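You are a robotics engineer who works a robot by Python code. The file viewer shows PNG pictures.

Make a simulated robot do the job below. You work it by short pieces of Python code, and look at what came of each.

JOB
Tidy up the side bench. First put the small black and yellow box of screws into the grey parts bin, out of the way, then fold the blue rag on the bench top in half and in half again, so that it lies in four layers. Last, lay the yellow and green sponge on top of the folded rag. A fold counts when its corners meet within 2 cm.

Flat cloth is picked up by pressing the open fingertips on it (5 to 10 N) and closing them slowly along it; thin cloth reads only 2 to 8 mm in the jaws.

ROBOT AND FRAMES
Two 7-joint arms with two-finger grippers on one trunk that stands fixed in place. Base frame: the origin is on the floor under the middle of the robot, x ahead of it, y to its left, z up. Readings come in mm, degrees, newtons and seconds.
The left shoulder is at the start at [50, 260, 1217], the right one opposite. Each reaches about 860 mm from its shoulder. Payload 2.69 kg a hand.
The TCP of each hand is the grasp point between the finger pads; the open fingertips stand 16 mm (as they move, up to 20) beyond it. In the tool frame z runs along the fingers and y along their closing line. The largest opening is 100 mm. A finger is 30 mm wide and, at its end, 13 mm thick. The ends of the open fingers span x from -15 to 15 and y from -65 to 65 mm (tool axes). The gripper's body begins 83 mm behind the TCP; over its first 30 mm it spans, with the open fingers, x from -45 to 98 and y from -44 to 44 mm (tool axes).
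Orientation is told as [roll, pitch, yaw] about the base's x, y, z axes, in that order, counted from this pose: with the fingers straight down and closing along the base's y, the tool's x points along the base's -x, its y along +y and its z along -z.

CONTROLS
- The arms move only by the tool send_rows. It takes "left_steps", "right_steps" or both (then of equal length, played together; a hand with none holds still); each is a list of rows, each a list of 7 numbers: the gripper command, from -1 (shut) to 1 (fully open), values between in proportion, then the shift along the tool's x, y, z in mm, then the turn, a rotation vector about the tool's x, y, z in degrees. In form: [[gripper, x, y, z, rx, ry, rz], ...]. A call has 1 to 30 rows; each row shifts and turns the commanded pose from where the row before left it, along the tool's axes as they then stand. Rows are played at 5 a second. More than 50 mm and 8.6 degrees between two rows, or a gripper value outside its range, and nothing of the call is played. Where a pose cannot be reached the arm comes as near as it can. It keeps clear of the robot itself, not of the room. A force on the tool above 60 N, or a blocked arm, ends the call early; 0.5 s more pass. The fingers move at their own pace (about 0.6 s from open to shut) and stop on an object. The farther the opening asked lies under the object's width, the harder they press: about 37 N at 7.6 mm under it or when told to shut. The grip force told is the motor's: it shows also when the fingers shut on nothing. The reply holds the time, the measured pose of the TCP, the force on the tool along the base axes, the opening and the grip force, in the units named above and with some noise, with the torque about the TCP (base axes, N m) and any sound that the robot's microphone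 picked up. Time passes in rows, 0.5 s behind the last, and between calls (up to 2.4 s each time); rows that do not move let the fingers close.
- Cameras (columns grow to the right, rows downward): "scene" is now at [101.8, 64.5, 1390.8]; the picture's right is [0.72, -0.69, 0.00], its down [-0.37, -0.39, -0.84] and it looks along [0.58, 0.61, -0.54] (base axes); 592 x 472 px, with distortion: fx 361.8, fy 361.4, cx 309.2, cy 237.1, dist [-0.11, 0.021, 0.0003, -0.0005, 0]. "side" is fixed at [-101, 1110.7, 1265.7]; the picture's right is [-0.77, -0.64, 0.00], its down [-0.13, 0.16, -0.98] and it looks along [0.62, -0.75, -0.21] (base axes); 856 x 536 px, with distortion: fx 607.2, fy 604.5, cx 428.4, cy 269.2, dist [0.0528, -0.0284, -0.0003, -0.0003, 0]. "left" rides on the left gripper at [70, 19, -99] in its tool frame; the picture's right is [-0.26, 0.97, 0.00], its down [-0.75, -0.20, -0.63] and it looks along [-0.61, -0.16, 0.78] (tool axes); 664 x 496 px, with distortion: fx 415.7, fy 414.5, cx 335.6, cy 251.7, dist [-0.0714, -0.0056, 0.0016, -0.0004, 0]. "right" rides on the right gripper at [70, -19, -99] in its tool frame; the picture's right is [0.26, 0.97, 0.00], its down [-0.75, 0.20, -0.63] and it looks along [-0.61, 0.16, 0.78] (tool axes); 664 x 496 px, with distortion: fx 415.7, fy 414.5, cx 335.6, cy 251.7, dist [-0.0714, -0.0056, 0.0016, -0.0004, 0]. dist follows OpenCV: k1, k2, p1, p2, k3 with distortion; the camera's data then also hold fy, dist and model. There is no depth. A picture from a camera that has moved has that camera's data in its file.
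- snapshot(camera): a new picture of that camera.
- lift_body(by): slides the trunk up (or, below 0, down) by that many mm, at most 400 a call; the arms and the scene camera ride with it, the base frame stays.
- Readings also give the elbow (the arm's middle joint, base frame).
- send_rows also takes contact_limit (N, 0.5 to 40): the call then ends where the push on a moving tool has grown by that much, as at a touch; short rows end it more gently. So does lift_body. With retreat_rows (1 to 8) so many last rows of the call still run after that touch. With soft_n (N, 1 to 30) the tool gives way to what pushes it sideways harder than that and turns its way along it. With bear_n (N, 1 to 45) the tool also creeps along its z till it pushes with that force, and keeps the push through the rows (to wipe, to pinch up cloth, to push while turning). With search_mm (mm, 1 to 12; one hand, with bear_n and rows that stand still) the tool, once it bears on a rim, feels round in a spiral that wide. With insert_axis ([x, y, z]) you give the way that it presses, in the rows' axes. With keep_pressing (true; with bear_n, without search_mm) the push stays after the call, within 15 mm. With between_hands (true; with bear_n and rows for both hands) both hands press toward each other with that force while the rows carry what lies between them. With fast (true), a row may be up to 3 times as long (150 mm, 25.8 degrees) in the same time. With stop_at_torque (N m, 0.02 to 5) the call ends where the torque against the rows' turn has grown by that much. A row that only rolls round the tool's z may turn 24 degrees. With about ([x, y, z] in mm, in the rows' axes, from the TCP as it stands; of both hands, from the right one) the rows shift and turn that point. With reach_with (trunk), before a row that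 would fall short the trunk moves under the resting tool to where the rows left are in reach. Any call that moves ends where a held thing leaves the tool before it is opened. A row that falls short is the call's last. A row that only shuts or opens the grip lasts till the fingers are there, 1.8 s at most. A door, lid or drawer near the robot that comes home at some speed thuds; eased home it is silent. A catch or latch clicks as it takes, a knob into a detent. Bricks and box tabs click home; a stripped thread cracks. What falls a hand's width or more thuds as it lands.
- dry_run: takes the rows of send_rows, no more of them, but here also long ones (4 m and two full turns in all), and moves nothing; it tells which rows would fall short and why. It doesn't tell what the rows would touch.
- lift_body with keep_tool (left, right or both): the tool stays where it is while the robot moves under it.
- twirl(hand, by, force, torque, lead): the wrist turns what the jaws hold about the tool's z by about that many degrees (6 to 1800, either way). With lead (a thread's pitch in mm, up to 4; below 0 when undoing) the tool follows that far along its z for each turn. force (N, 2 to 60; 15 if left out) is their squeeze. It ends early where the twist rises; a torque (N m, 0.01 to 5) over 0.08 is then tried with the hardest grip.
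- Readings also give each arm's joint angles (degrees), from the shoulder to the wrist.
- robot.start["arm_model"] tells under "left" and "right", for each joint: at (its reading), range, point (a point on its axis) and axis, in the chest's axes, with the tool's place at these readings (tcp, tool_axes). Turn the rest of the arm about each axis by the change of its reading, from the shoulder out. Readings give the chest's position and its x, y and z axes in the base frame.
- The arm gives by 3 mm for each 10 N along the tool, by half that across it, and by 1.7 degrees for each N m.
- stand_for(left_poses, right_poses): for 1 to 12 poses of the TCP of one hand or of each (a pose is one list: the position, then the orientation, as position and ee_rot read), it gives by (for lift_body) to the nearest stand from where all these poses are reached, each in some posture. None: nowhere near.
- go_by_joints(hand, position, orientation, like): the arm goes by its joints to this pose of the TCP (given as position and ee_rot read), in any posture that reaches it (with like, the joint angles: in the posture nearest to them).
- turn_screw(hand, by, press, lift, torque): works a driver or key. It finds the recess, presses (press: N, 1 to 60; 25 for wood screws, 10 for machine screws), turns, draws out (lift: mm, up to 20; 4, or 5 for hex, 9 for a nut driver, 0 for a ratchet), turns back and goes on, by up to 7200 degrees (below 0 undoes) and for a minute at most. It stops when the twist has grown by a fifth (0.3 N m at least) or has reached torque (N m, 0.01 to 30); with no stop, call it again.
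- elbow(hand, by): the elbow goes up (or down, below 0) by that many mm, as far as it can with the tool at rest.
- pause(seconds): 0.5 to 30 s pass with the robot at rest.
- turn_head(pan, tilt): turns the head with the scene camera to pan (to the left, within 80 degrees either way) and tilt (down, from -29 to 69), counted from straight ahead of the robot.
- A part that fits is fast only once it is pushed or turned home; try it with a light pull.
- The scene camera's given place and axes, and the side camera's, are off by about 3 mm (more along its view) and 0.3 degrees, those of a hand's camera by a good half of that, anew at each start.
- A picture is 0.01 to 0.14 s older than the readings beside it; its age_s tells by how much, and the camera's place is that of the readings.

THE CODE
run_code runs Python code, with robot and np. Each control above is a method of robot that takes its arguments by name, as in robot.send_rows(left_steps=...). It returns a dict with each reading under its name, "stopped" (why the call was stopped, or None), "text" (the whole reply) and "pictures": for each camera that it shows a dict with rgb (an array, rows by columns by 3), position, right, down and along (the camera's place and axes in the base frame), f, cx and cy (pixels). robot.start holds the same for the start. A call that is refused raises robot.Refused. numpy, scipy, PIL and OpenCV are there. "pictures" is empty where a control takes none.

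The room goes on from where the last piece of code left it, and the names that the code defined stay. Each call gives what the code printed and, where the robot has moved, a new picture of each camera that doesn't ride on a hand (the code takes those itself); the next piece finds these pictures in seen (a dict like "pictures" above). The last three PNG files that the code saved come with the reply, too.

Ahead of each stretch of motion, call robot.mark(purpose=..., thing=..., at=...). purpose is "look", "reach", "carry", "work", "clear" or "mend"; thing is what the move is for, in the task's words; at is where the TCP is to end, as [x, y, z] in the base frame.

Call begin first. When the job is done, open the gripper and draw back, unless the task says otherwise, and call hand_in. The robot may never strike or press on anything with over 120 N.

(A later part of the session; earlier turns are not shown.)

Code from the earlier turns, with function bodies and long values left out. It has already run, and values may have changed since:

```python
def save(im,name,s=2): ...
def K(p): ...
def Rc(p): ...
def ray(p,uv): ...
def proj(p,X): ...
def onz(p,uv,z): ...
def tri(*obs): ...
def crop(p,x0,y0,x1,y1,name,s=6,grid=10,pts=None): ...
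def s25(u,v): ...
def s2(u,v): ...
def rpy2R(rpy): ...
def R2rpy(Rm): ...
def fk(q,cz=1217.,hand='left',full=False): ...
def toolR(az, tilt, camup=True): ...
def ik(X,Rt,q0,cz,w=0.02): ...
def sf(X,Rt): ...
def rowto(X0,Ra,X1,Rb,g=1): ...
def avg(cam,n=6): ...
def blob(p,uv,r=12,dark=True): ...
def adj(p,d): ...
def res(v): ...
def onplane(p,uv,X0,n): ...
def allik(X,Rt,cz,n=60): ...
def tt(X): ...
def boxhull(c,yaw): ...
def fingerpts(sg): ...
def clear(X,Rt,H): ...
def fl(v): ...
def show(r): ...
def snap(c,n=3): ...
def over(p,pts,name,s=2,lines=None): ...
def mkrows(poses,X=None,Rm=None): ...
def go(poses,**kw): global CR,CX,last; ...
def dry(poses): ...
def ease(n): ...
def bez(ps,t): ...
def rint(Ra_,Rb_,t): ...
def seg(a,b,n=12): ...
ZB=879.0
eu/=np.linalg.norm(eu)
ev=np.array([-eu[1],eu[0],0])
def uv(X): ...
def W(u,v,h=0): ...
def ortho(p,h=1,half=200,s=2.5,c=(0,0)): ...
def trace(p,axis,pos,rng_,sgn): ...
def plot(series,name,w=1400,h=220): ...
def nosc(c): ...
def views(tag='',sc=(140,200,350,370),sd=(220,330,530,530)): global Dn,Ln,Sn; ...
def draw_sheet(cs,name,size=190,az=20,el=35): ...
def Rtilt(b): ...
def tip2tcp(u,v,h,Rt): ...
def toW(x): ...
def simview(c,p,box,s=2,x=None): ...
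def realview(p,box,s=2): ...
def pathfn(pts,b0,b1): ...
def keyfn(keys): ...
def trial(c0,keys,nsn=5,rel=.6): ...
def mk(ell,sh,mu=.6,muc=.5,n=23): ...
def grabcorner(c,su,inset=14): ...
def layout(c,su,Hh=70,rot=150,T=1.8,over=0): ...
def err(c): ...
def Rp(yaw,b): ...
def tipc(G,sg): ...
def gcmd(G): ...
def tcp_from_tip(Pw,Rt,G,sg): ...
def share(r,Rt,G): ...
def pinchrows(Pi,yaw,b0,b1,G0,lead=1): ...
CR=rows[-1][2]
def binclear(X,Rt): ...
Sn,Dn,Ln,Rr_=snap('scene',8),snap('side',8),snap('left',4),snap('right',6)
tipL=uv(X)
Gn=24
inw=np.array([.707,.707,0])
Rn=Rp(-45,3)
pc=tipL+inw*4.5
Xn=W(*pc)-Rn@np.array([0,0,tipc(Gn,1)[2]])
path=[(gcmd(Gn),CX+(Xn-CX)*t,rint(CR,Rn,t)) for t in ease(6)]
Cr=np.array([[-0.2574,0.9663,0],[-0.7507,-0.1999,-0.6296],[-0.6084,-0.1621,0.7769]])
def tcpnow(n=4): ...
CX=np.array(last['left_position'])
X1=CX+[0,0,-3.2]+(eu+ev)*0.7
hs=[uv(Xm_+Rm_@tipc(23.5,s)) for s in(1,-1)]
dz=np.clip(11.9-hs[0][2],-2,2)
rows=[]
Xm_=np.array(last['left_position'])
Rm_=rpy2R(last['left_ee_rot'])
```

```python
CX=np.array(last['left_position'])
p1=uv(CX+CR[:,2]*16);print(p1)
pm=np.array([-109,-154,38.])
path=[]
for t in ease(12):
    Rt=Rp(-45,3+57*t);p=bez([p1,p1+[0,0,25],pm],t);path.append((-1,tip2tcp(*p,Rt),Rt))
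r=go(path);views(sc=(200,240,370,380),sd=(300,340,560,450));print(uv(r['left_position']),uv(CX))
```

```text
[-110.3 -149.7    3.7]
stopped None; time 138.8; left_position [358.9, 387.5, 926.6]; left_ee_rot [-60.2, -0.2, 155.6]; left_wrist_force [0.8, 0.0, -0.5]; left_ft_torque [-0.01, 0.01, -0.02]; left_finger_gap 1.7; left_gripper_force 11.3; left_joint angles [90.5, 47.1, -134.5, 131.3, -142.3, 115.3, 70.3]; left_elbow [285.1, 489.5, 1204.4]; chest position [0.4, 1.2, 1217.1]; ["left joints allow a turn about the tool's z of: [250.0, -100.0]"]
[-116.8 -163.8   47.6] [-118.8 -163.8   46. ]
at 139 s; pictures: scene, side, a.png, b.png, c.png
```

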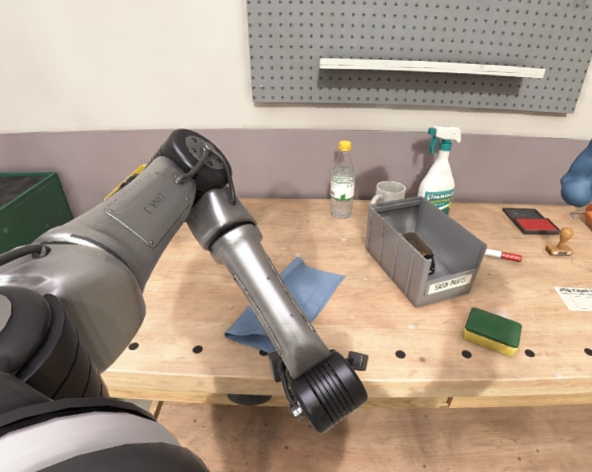

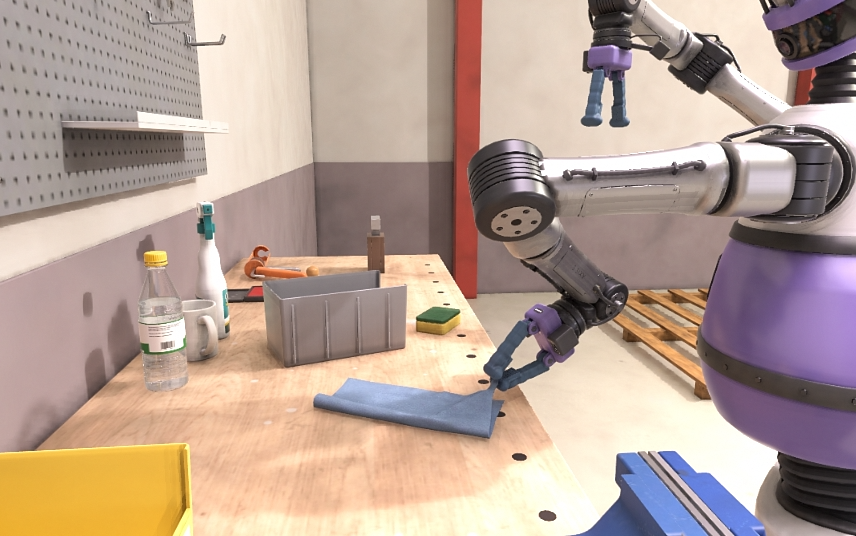

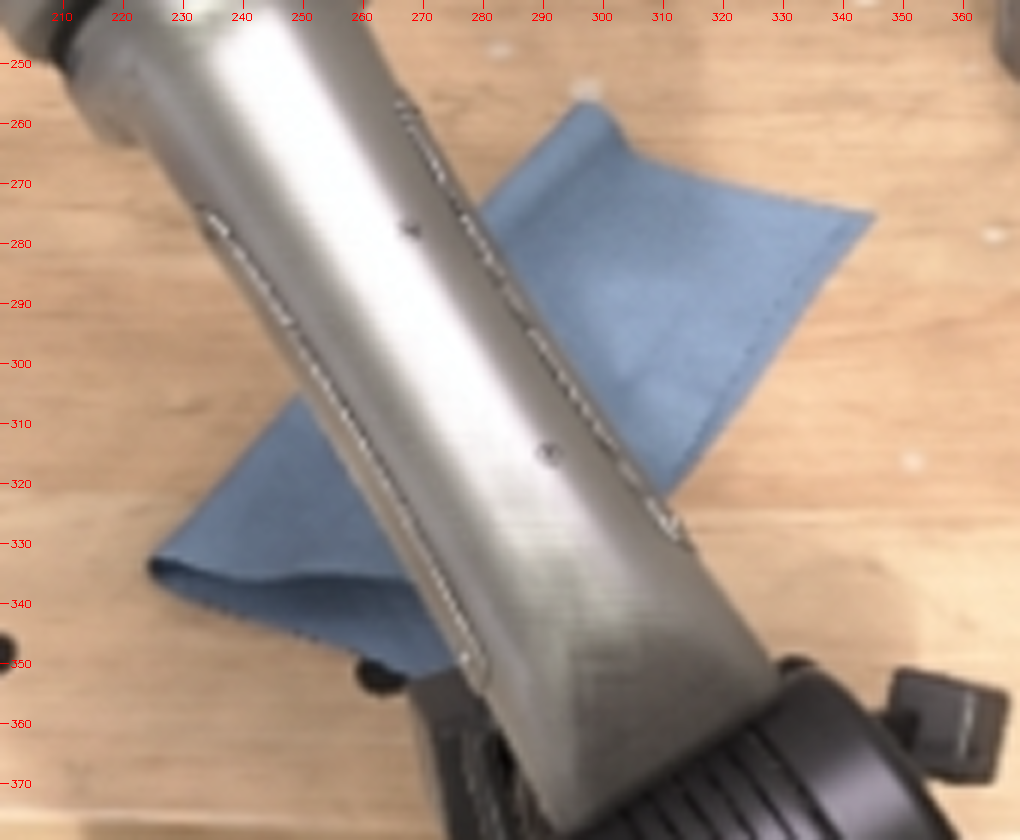

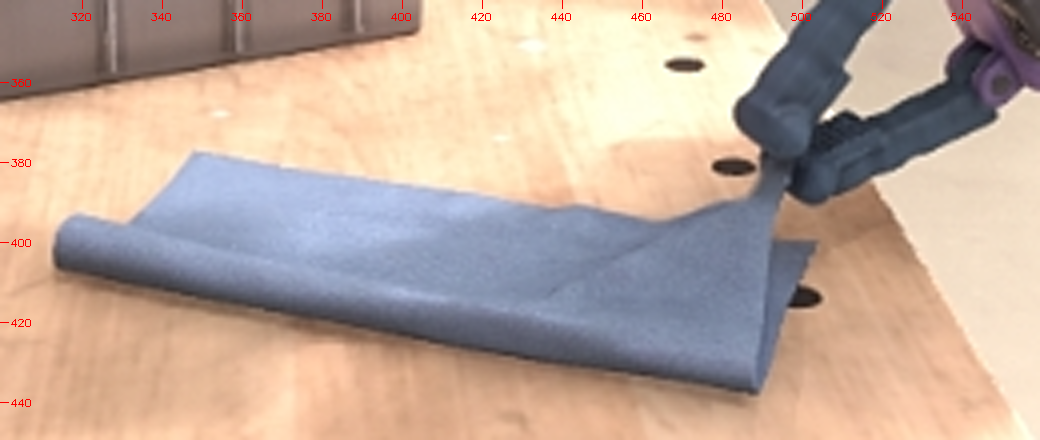

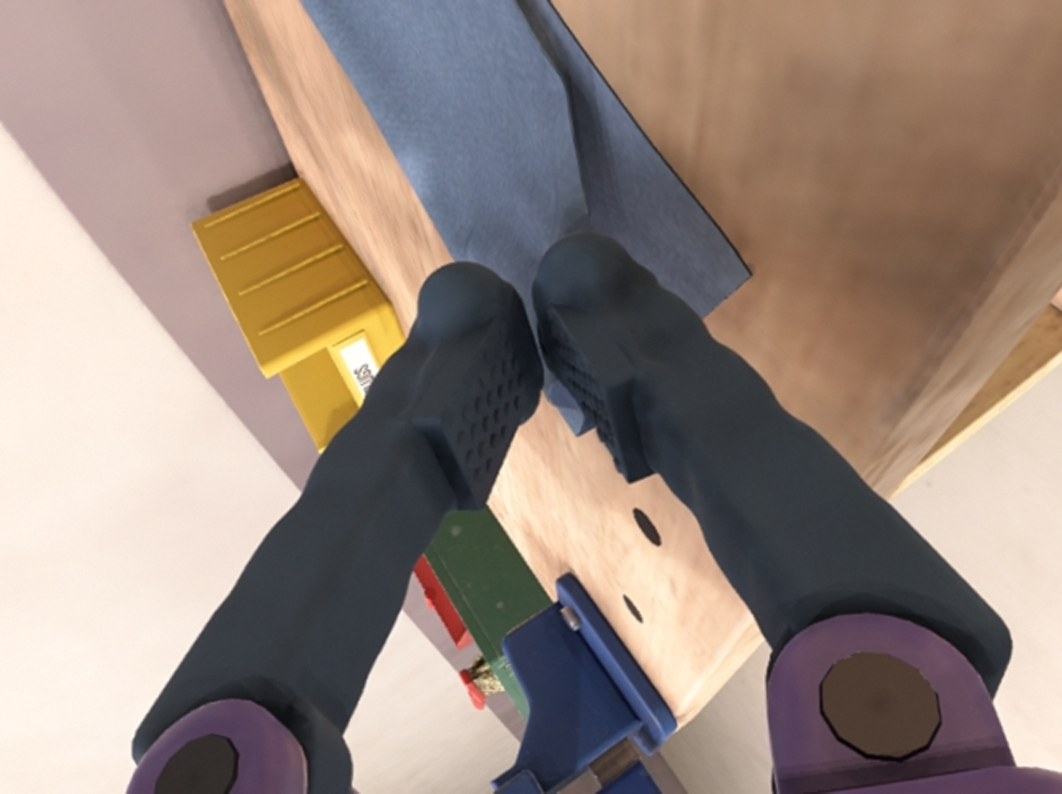

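```python
X,e=tri((Dn,(504,399.3)),(Ln,(752/1.6,274/1.6)));print('N',uv(X),e);Nn=uv(X)
CX=np.array(last['left_position'])
p1=uv(CX+CR[:,2]*16)
pe=Nn+inw*4.5+[0,-1.5,0];pe[2]=19
Rt=Rp(-45,57)
path=[(-1,tip2tcp(*bez([p1,[pe[0],pe[1],32],pe],t),rint(CR,Rt,t)),rint(CR,Rt,t)) for t in ease(7)]
r=go(path);views(sc=(200,240,370,380),sd=(440,350,550,450));crop(Dn,440,350,550,450,'b.png',9)
Xm_=np.array(last['left_position']);Rm_=rpy2R(last['left_ee_rot']);print([uv(Xm_+Rm_@tipc(1,s)) for s in(1,-1)],uv(Xm_),uv(CX))
```

```text
N [-121.9 -169.8    2.3] [1.3, 1.3]
stopped None; time 143.2; left_position [352.4, 369.0, 905.0]; left_ee_rot [-57.1, -0.1, 155.5]; left_wrist_force [-0.8, -1.5, 0.3]; left_ft_torque [0.02, 0.0, -0.01]; left_finger_gap 1.7; left_gripper_force 11.6; left_joint angles [86.7, 44.8, -132.5, 130.2, -141.1, 114.1, 72.8]; left_elbow [293.2, 483.8, 1189.1]; chest position [0.5, 1.2, 1217.2]; ["left joints allow a turn about the tool's z of: [250.0, -100.0]"]
[array([-127.5, -176.9,   14.1]), array([-120.9, -170.4,   28.4])] [-129.4 -178.9   26. ] [-128.2 -177.6   27.7]
at 144 s; pictures: scene, side, a.png, c.png, b.png
```

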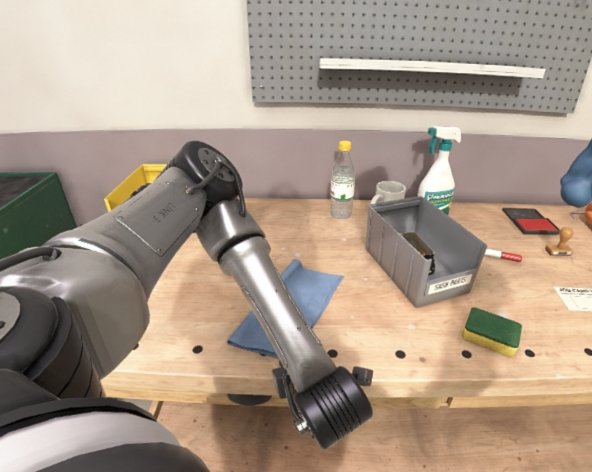

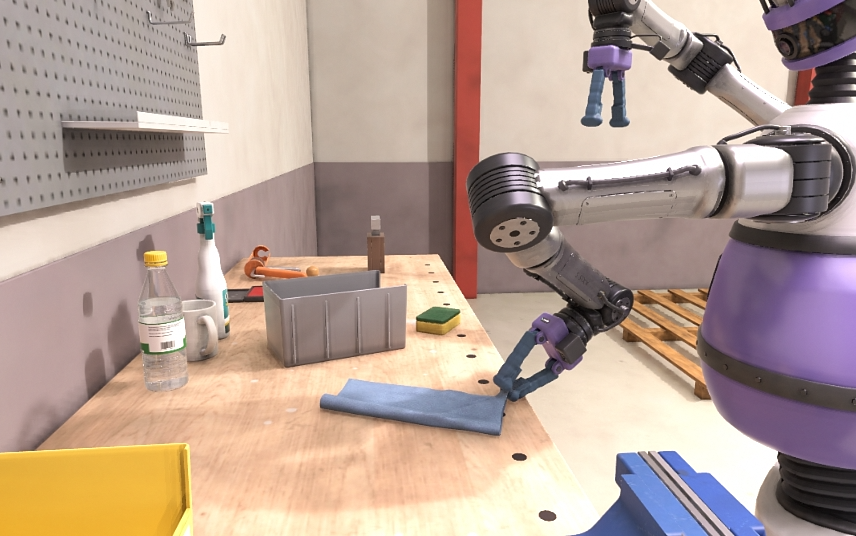

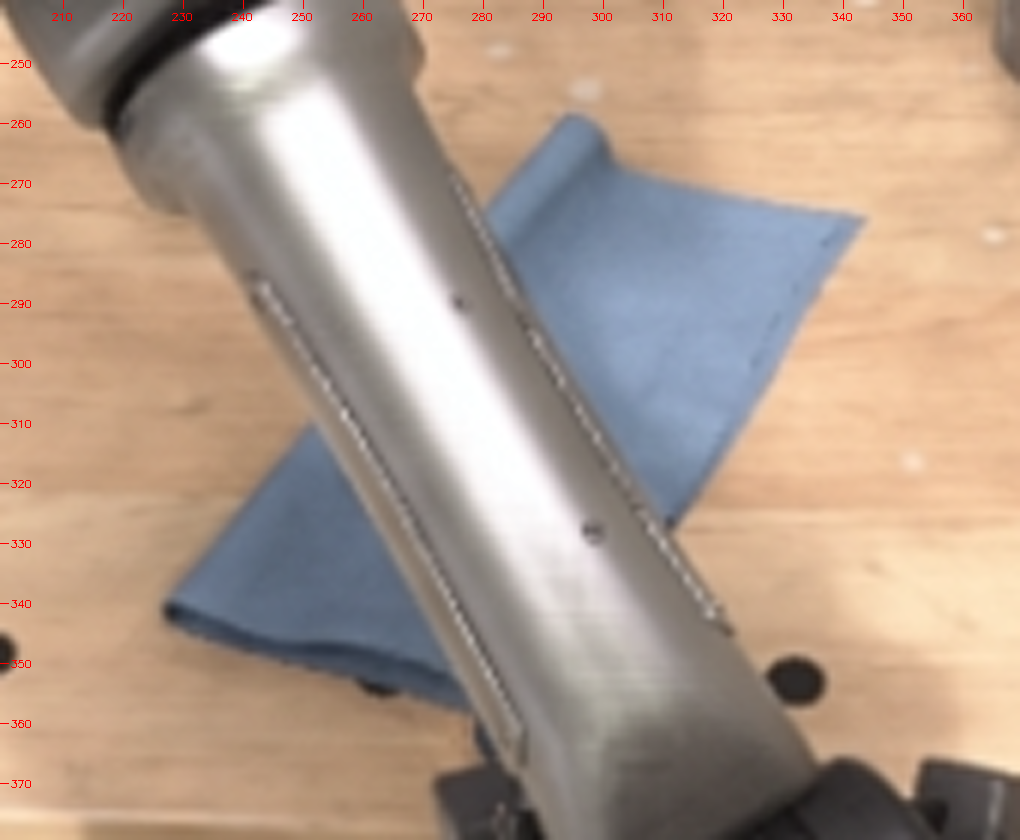

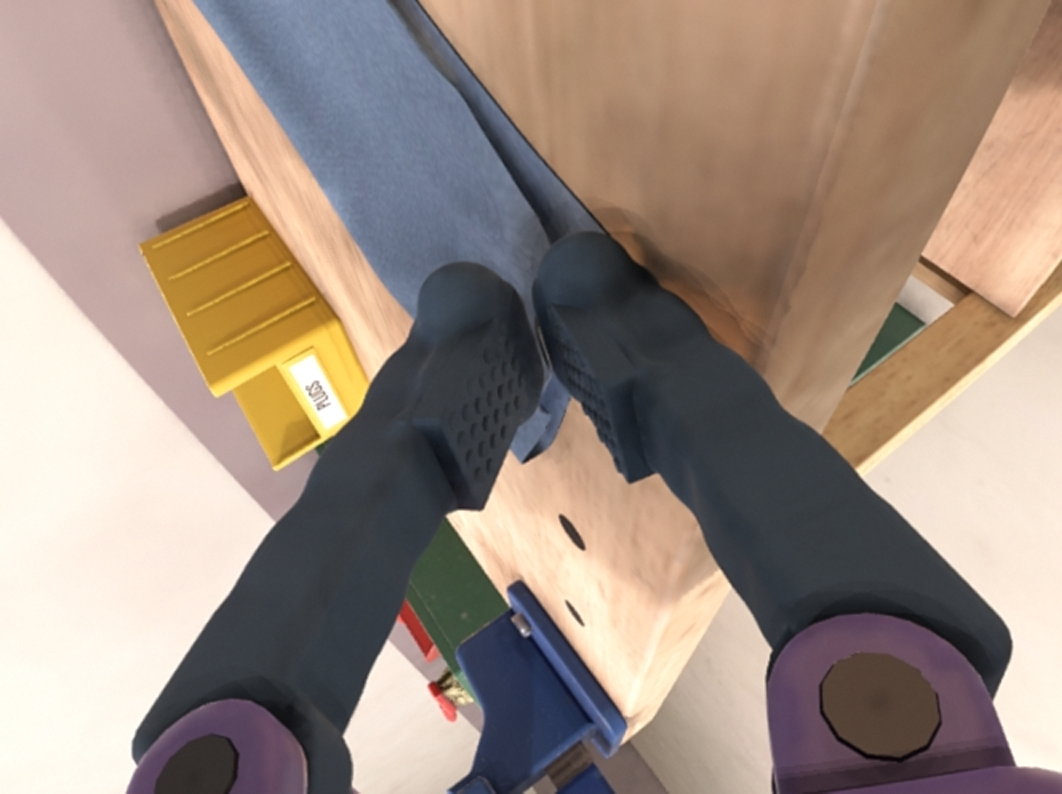

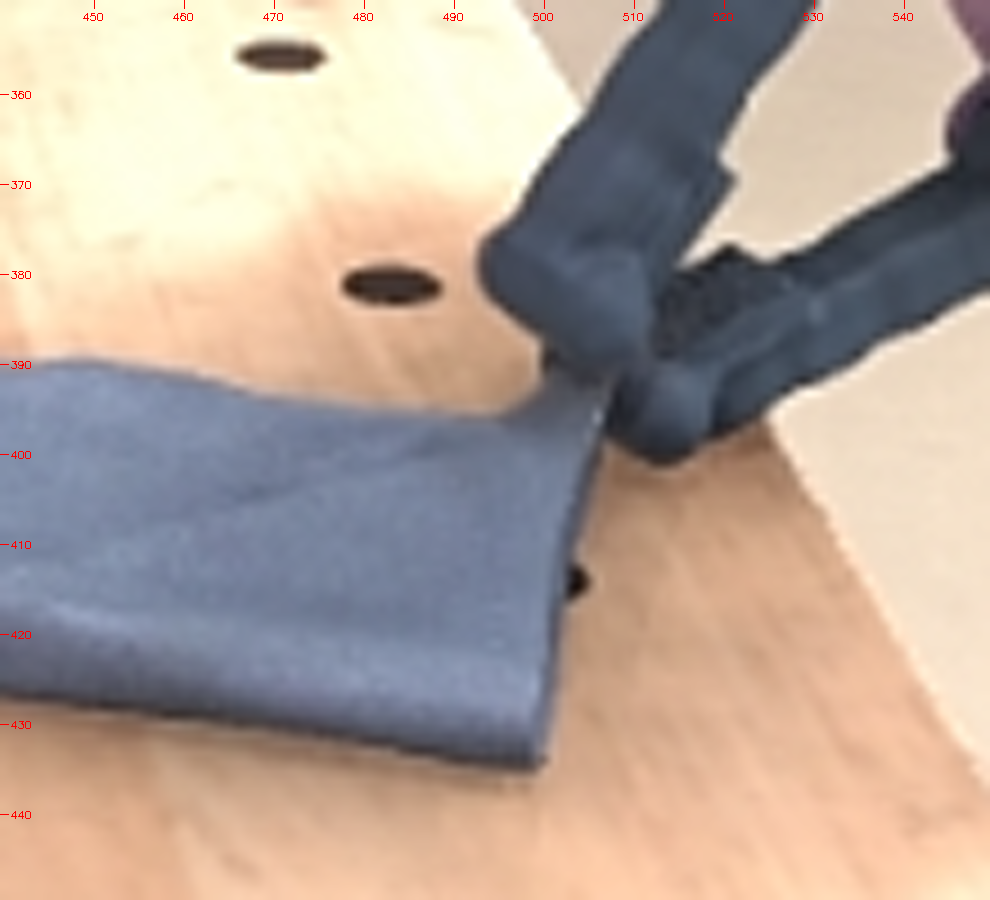

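```python
import inspect
print(CX, R2rpy(CR))
print({k:v for k,v in last.items() if k not in ('pictures','text')})
views()
```

```text
[353.  370.6 906.7] [-57.    0.  155.5]
{'stopped': None, 'time': 143.2, 'left_position': [352.4, 369.0, 905.0], 'left_ee_rot': [-57.1, -0.1, 155.5], 'left_wrist_force': [-0.8, -1.5, 0.3], 'left_ft_torque': [0.02, 0.0, -0.01], 'left_finger_gap': 1.7, 'left_gripper_force': 11.6, 'left_joint angles': [86.7, 44.8, -132.5, 130.2, -141.1, 114.1, 72.8], 'left_elbow': [293.2, 483.8, 1189.1], 'right_position': [373.7, 30.1, 1304.4], 'right_ee_rot': [0.0, 0.0, 0.0], 'right_wrist_force': [-0.2, -1.1, 0.4], 'right_ft_torque': [0.01, 0.01, 0.0], 'right_finger_gap': 100.0, 'right_gripper_force': 0.1, 'right_joint angles': [126.6, 5.3, -83.0, 79.8, 125.2, -104.7, 81.6], 'right_elbow': [316.2, -271.6, 1416.7], "left joints allow a turn about the tool's z of": [250.0, -100.0], 'trunk travel left (down, up)': [-278.0, 45.0], 'chest position': [0.5, 1.2, 1217.2], 'chest axes': [[1.0, 0.0, -0.0001], [0.0, 1.0, 0.0], [0.0001, 0.0, 1.0]], 'head pan, tilt': [46.2, 32.5]}
at 146 s; pictures: a.png, b.png, c.png
```

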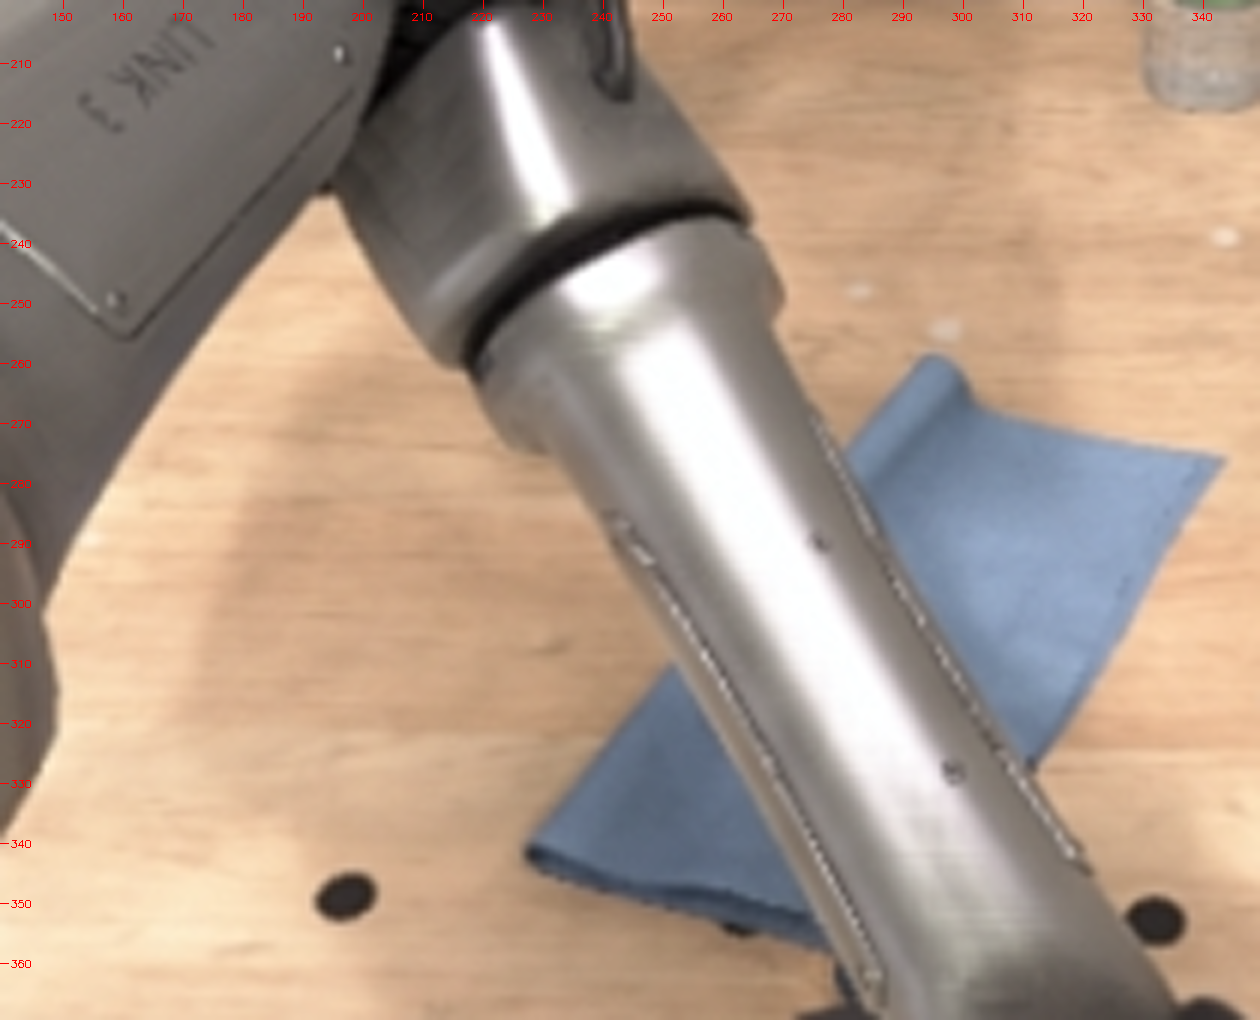

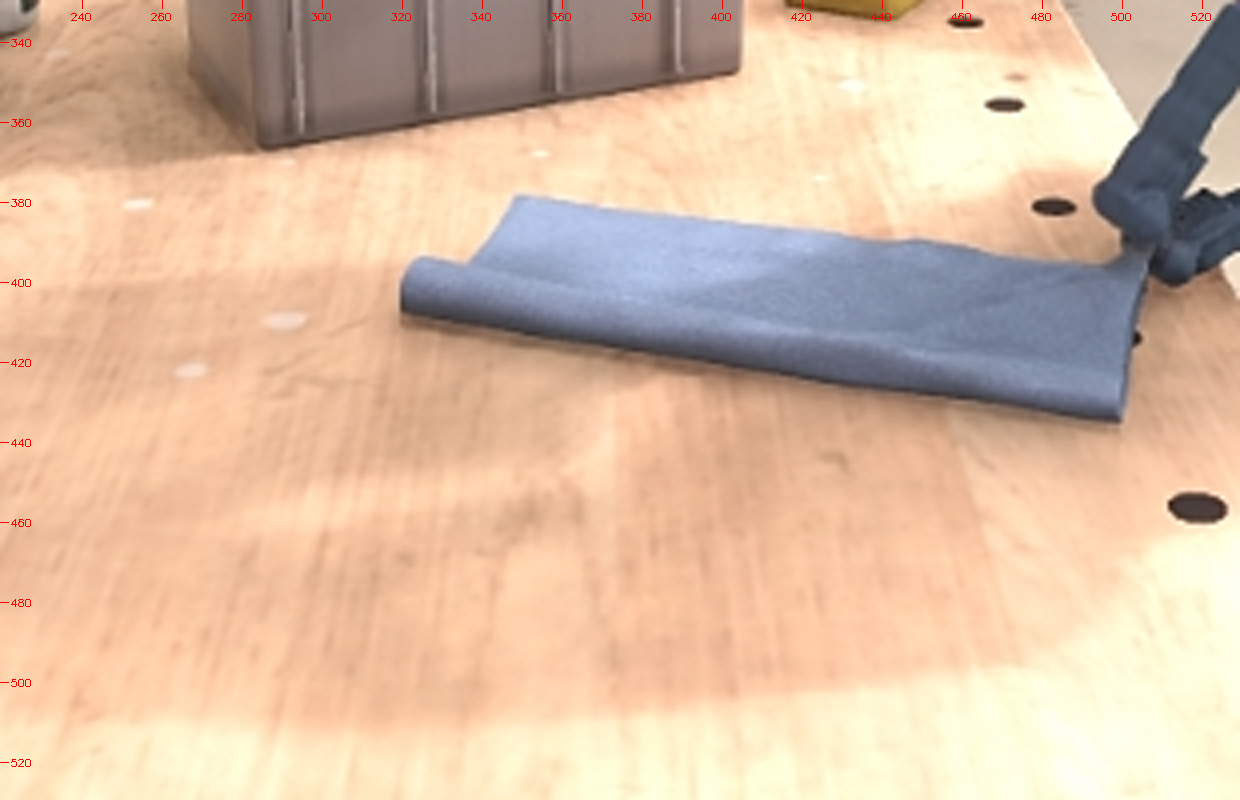

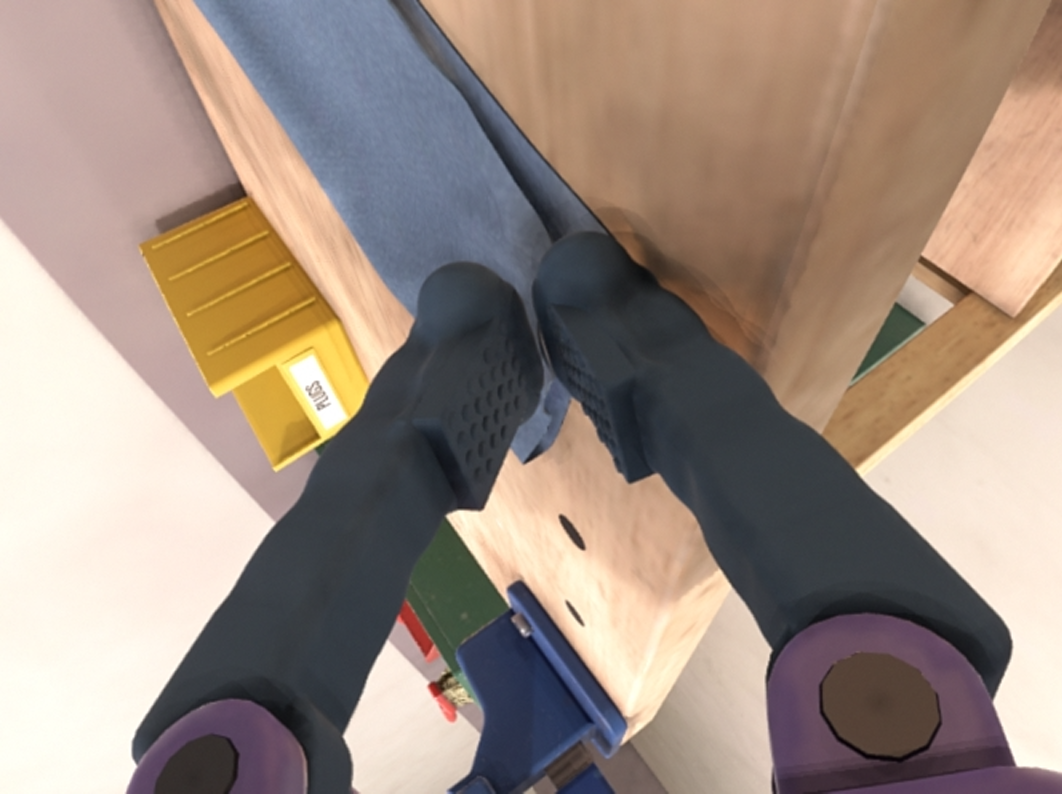

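```python
R0=Rp(-45,57)
X0=CX.copy()
# which finger is the lower one
for sg in (1,-1): print(sg,uv(X0+R0@tipc(1.7,sg)))
sgl=1 if (R0@tipc(1.7,1))[2]<(R0@tipc(1.7,-1))[2] else -1
Pl=X0+R0@tipc(1.7,sgl)+np.array([0,0,1.0])
X1=tcp_from_tip(Pl,R0,13.5,sgl)
poses=[(-1,X0+(X1-X0)*0.6,R0),(gcmd(13.5),X1,R0),(gcmd(13.5),X1,R0)]
Xe=W(-75,-170,135);Re=Rp(-65,10)
Xb=X1-R0[:,2]*45
n=11
for t in ease(n):
    X=bez([X1,Xb,Xb+np.array([0,0,50]),Xe],t)
    Rt=rint(R0,Re,max(0,(t-0.04)/0.96))
    poses.append((gcmd(13.5+(32-13.5)*max(0,(t-0.4)/0.6)),X,Rt))
for g,X,Rt in poses:
    G=(g+1)*50
    print(np.round(uv(X),1),np.round(uv(X+Rt@tipc(max(G,1.7),sgl)),1),round(G,1))
rows=np.array(mkrows(poses));print(np.round(np.linalg.norm(rows[:,1:4],axis=1),1),np.round(np.linalg.norm(rows[:,4:],axis=1),1))
dry(poses)
```

```text
1 [-126.4 -175.8   15.5]
-1 [-119.6 -169.    30.3]
[-127.4 -176.8   31.7] [-125.5 -174.9   19.5] 0
[-126.8 -176.2   34.4] [-126.4 -175.8   16.5] 13.5
[-126.8 -176.2   34.4] [-126.4 -175.8   16.5] 13.5
[-128.6 -178.    36.2] [-128.2 -177.6   18.2] 13.5
[-133.1 -182.5   41.4] [-133.3 -182.6   23.4] 13.5
[-138.4 -188.1   50.1] [-139.8 -188.9   32.2] 13.5
[-142.2 -192.8   62.1] [-145.2 -194.6   44.5] 13.5
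[-142.3 -195.3   76.5] [-147.2 -198.2   59. ] 14.5
[-137.  -194.7   91.8] [-145.  -199.3   73.7] 18.7
[-125.9 -190.9  106.4] [-137.3 -197.1   88.2] 22.7
[-110.5 -184.8  118.6] [-125.  -192.3  101.1] 26.4
[ -93.8 -177.8  127.7] [-110.9 -186.3  111. ] 29.3
[ -80.4 -172.2  133.1] [ -99.3 -181.2  117.2] 31.3
[ -75. -170.  135.] [ -94.6 -179.1  119.4] 32.0
[ 4.2  2.8  0.   3.1  8.3 11.6 13.4 14.6 16.2 18.7 20.7 20.2 15.5  6.1] [0.  0.  0.  0.  2.5 5.1 6.2 7.  7.2 7.  6.2 5.1 3.4 1.2]
every row is in reach
at 149 s; pictures: scene, side
```

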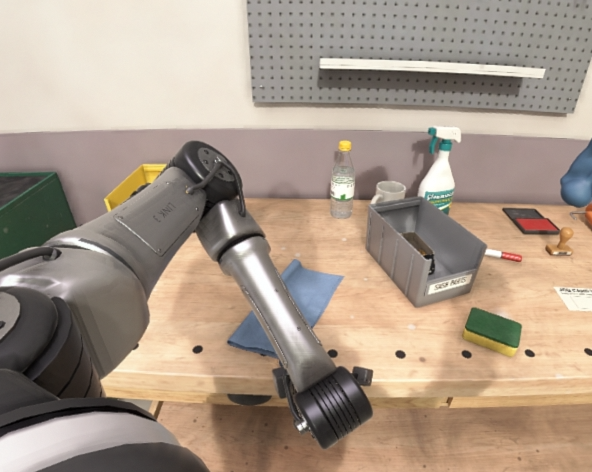

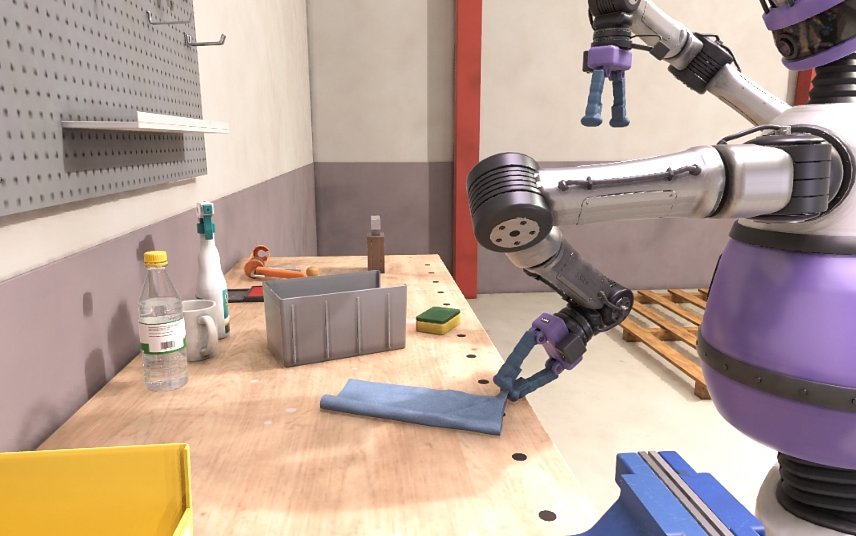

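```python
robot.mark(purpose='clear',thing='blue rag',at=fl(Xe))
go(poses)
views()
```

```text
stopped None; time 151.7; left_position [398.3, 395.6, 1013.8]; left_ee_rot [-9.9, 0.2, 135.6]; left_wrist_force [0.7, -0.2, 0.1]; left_ft_torque [0.01, 0.02, -0.02]; left_finger_gap 31.5; left_gripper_force 0.2; left_joint angles [112.4, 78.3, -115.9, 123.8, -98.4, 84.2, 1.0]; left_elbow [132.4, 577.9, 1249.1]; chest position [0.1, -0.1, 1222.8]; ["left joints allow a turn about the tool's z of: [170.0, -170.0]"]
at 152 s; pictures: scene, side, a.png, b.png, c.png
```

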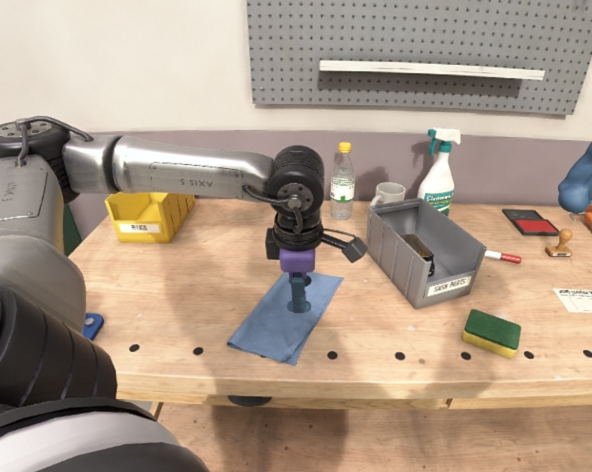

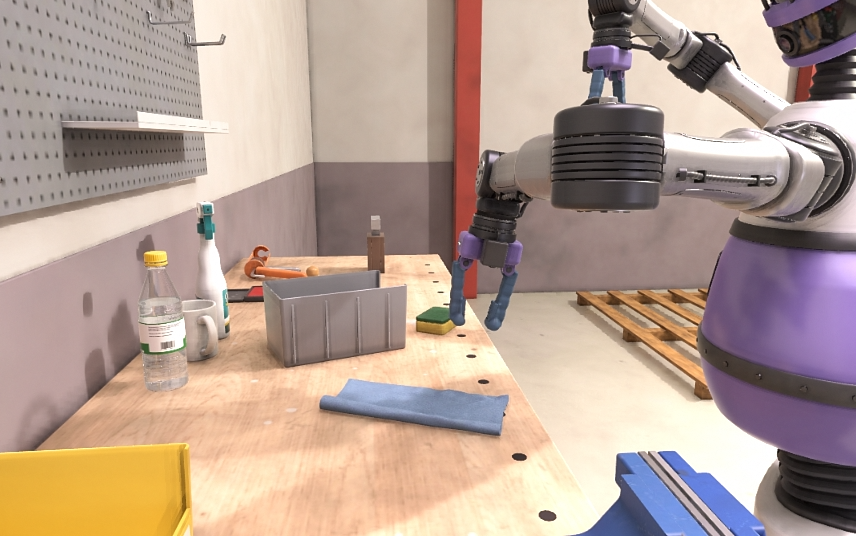

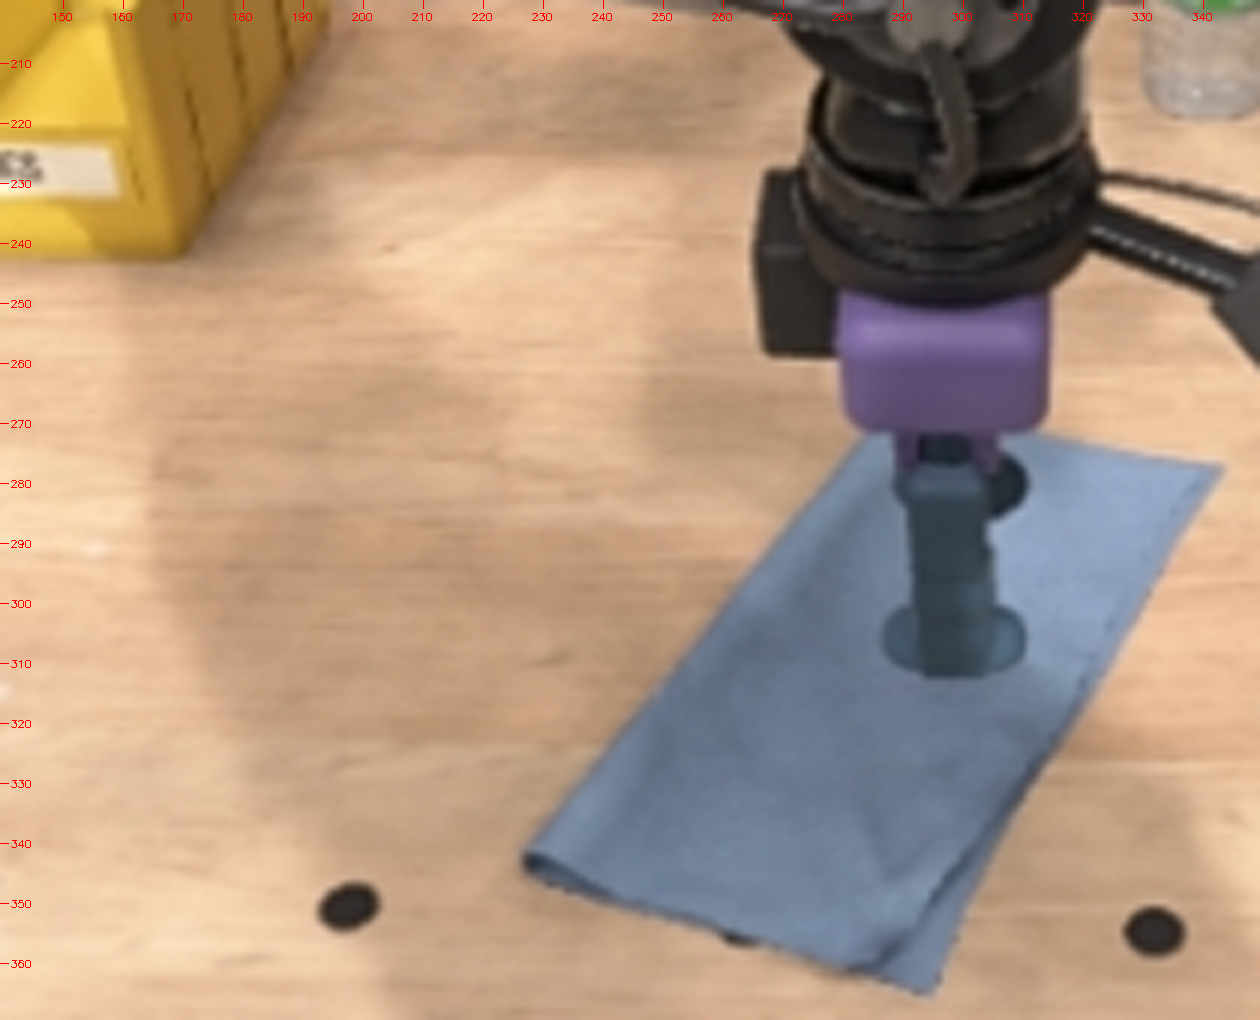

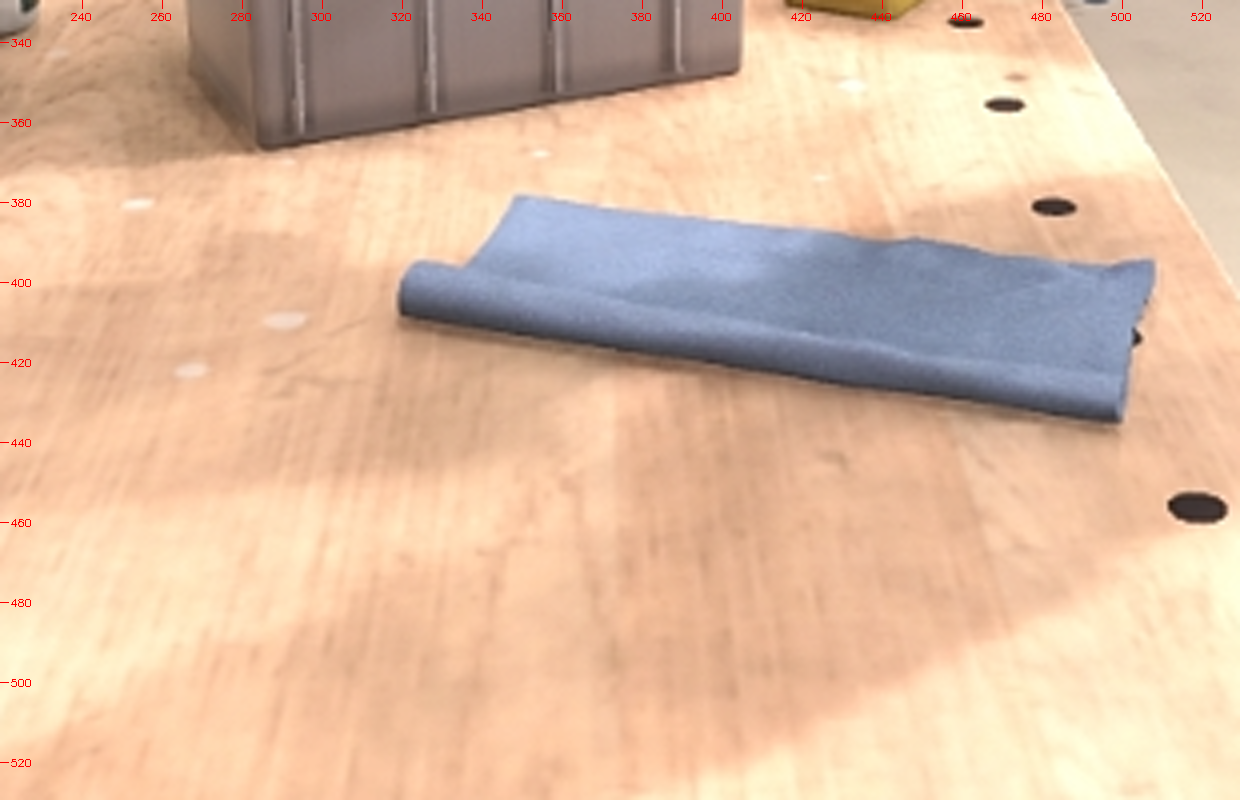

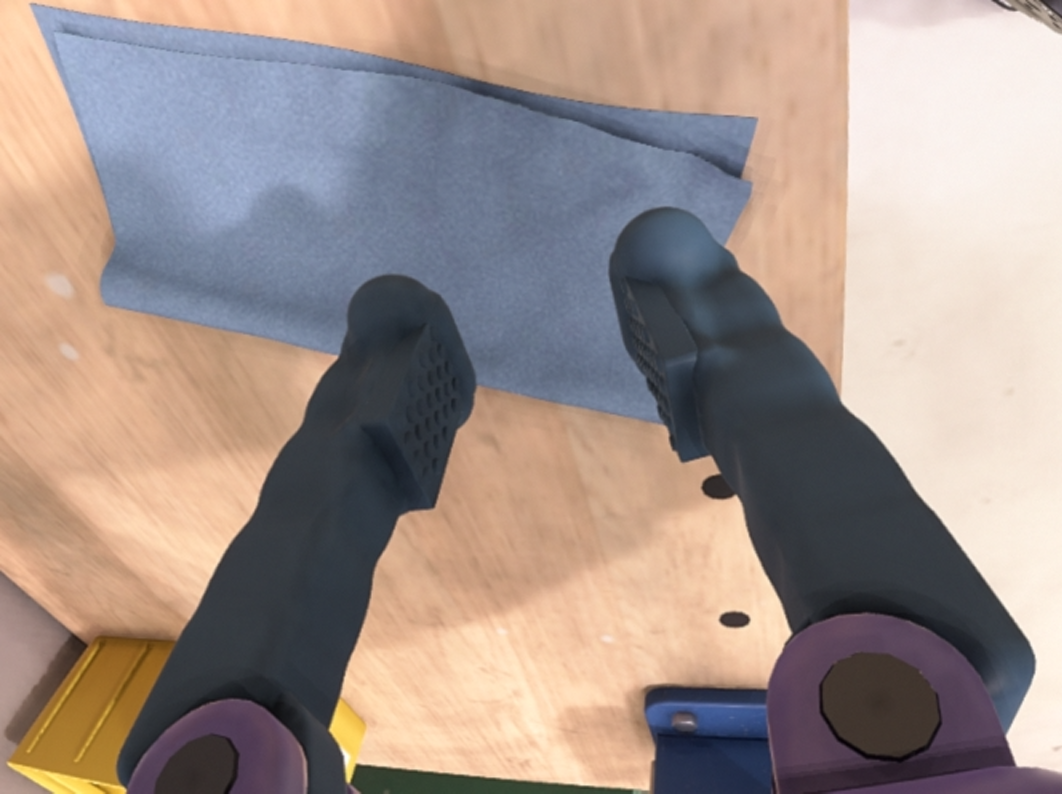

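```python
Ln=snap('left',3);Dn=snap('side',4);Sn=snap('scene',4);Rn=snap('right',3)
crop(Ln,420,50,500,140,'a.png',10);crop(Dn,475,380,520,420,'b.png',20,grid=5);crop(Sn,265,335,310,375,'c.png',20,grid=5)
```

```text
at 152 s; pictures: a.png, b.png, c.png
```

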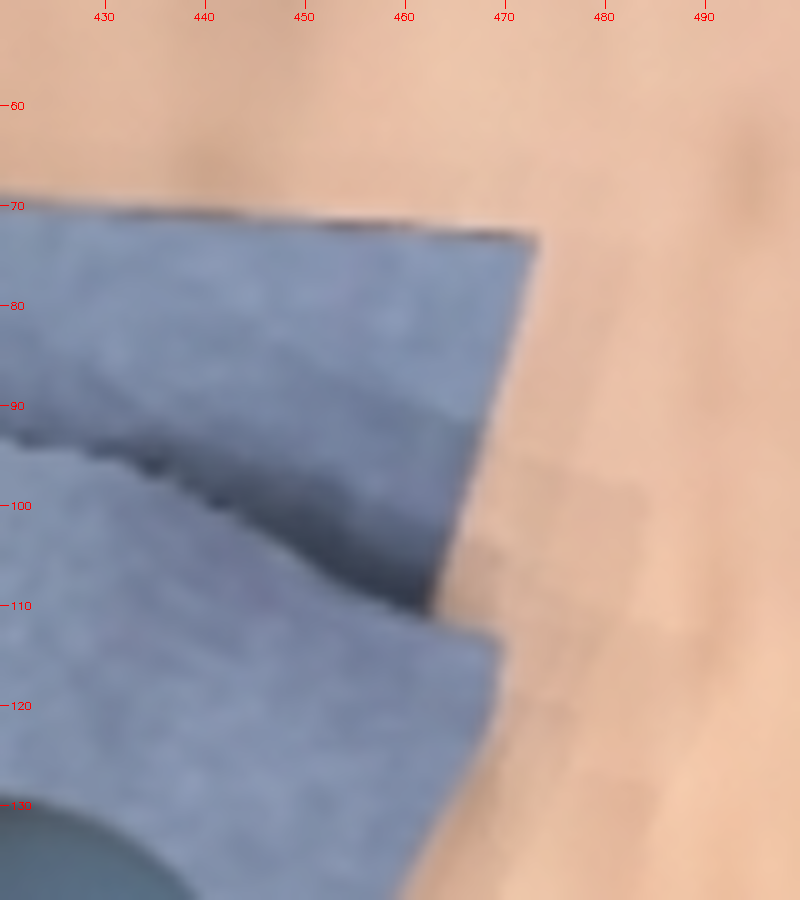

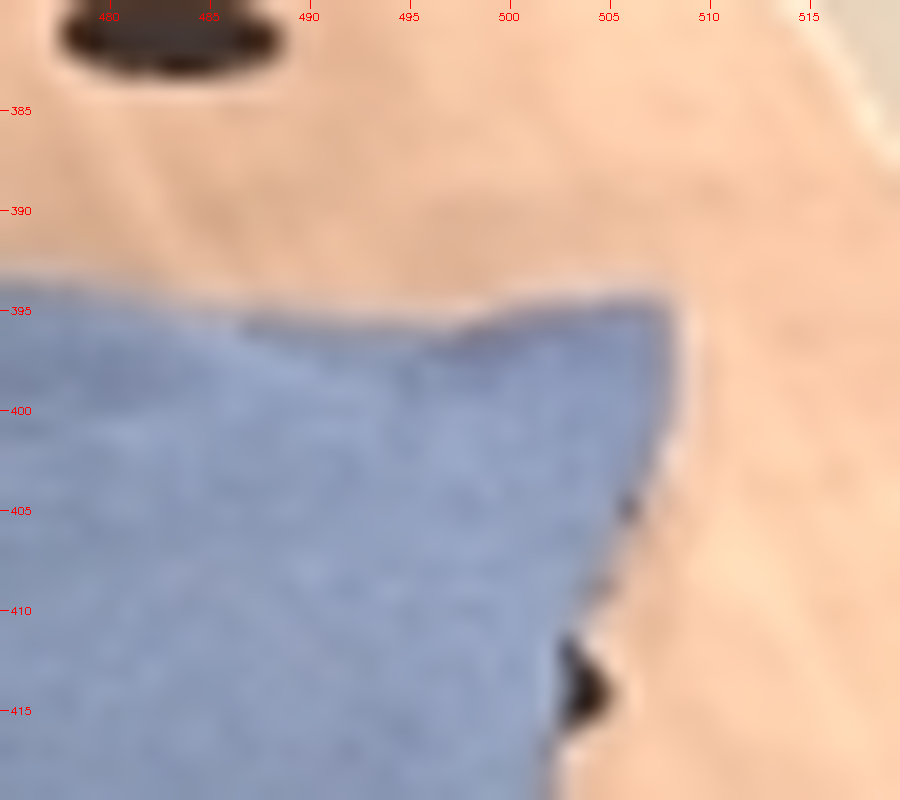

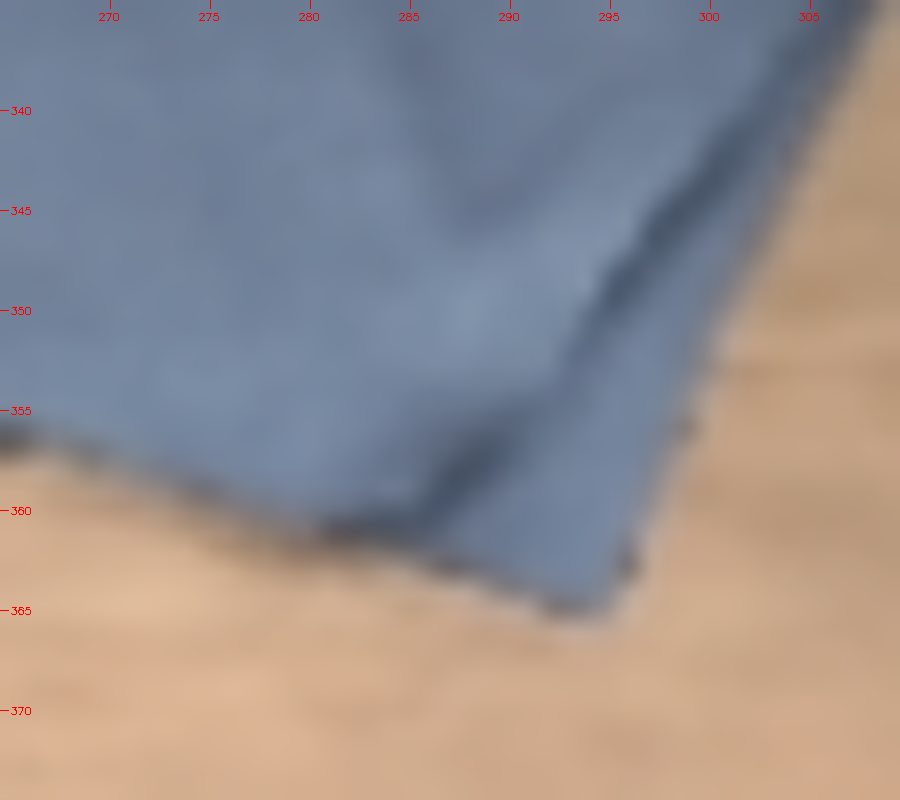

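```python
Nl=onz(Ln,(473.4,72.8),ZB+0.7);print('N lower (hand)',uv(Nl), uv(onz(Sn,(295.0,365.6),ZB+.7)), proj(Dn,Nl))
T,e=tri((Ln,(470,113)),(Dn,(508.3,394.4)));print('top',uv(T),e,proj(Sn,T),np.linalg.norm(T-Nl))
for h in (4,8,12,16,20): 
    P=onz(Ln,(470,113),ZB+h);print(h,np.round(uv(P),1),np.round(proj(Dn,P),1),np.round(proj(Sn,P),1),round(np.linalg.norm(P-Nl),1))
crop(Ln,0,0,90,60,'a.png',10)
print(proj(Rn,Nl),proj(Rn,W(135,-170,0)))
save(ortho(Ln,1,170,3,(0,-110)),'b.png',1)
save(Rn['rgb'],'c.png',1.5)
```

```text
N lower (hand) [-125.2 -184.4    0.7] [-125.2 -185.2    0.7] [[507.3 396.5]]
top [-129.5 -167.4   11.8] [0.5, 0.5] [[284.5 359.6]] 20.736059090793745
4 [-130.7 -164.4    4. ] [[508.2 400.2]] [[282.7 362.4]] 21.0
8 [-129.8 -165.9    8. ] [[507.9 397.2]] [[283.7 360.8]] 20.4
12 [-128.9 -167.4   12. ] [[507.6 394.3]] [[284.6 359.2]] 20.8
16 [-128.  -168.8   16. ] [[507.2 391.3]] [[285.5 357.6]] 22.0
20 [-127.1 -170.3   20. ] [[506.9 388.3]] [[286.5 356. ]] 24.0
[[594.7  78.4]] [[560.3 239.9]]
at 152 s; pictures: a.png, b.png, c.png
```

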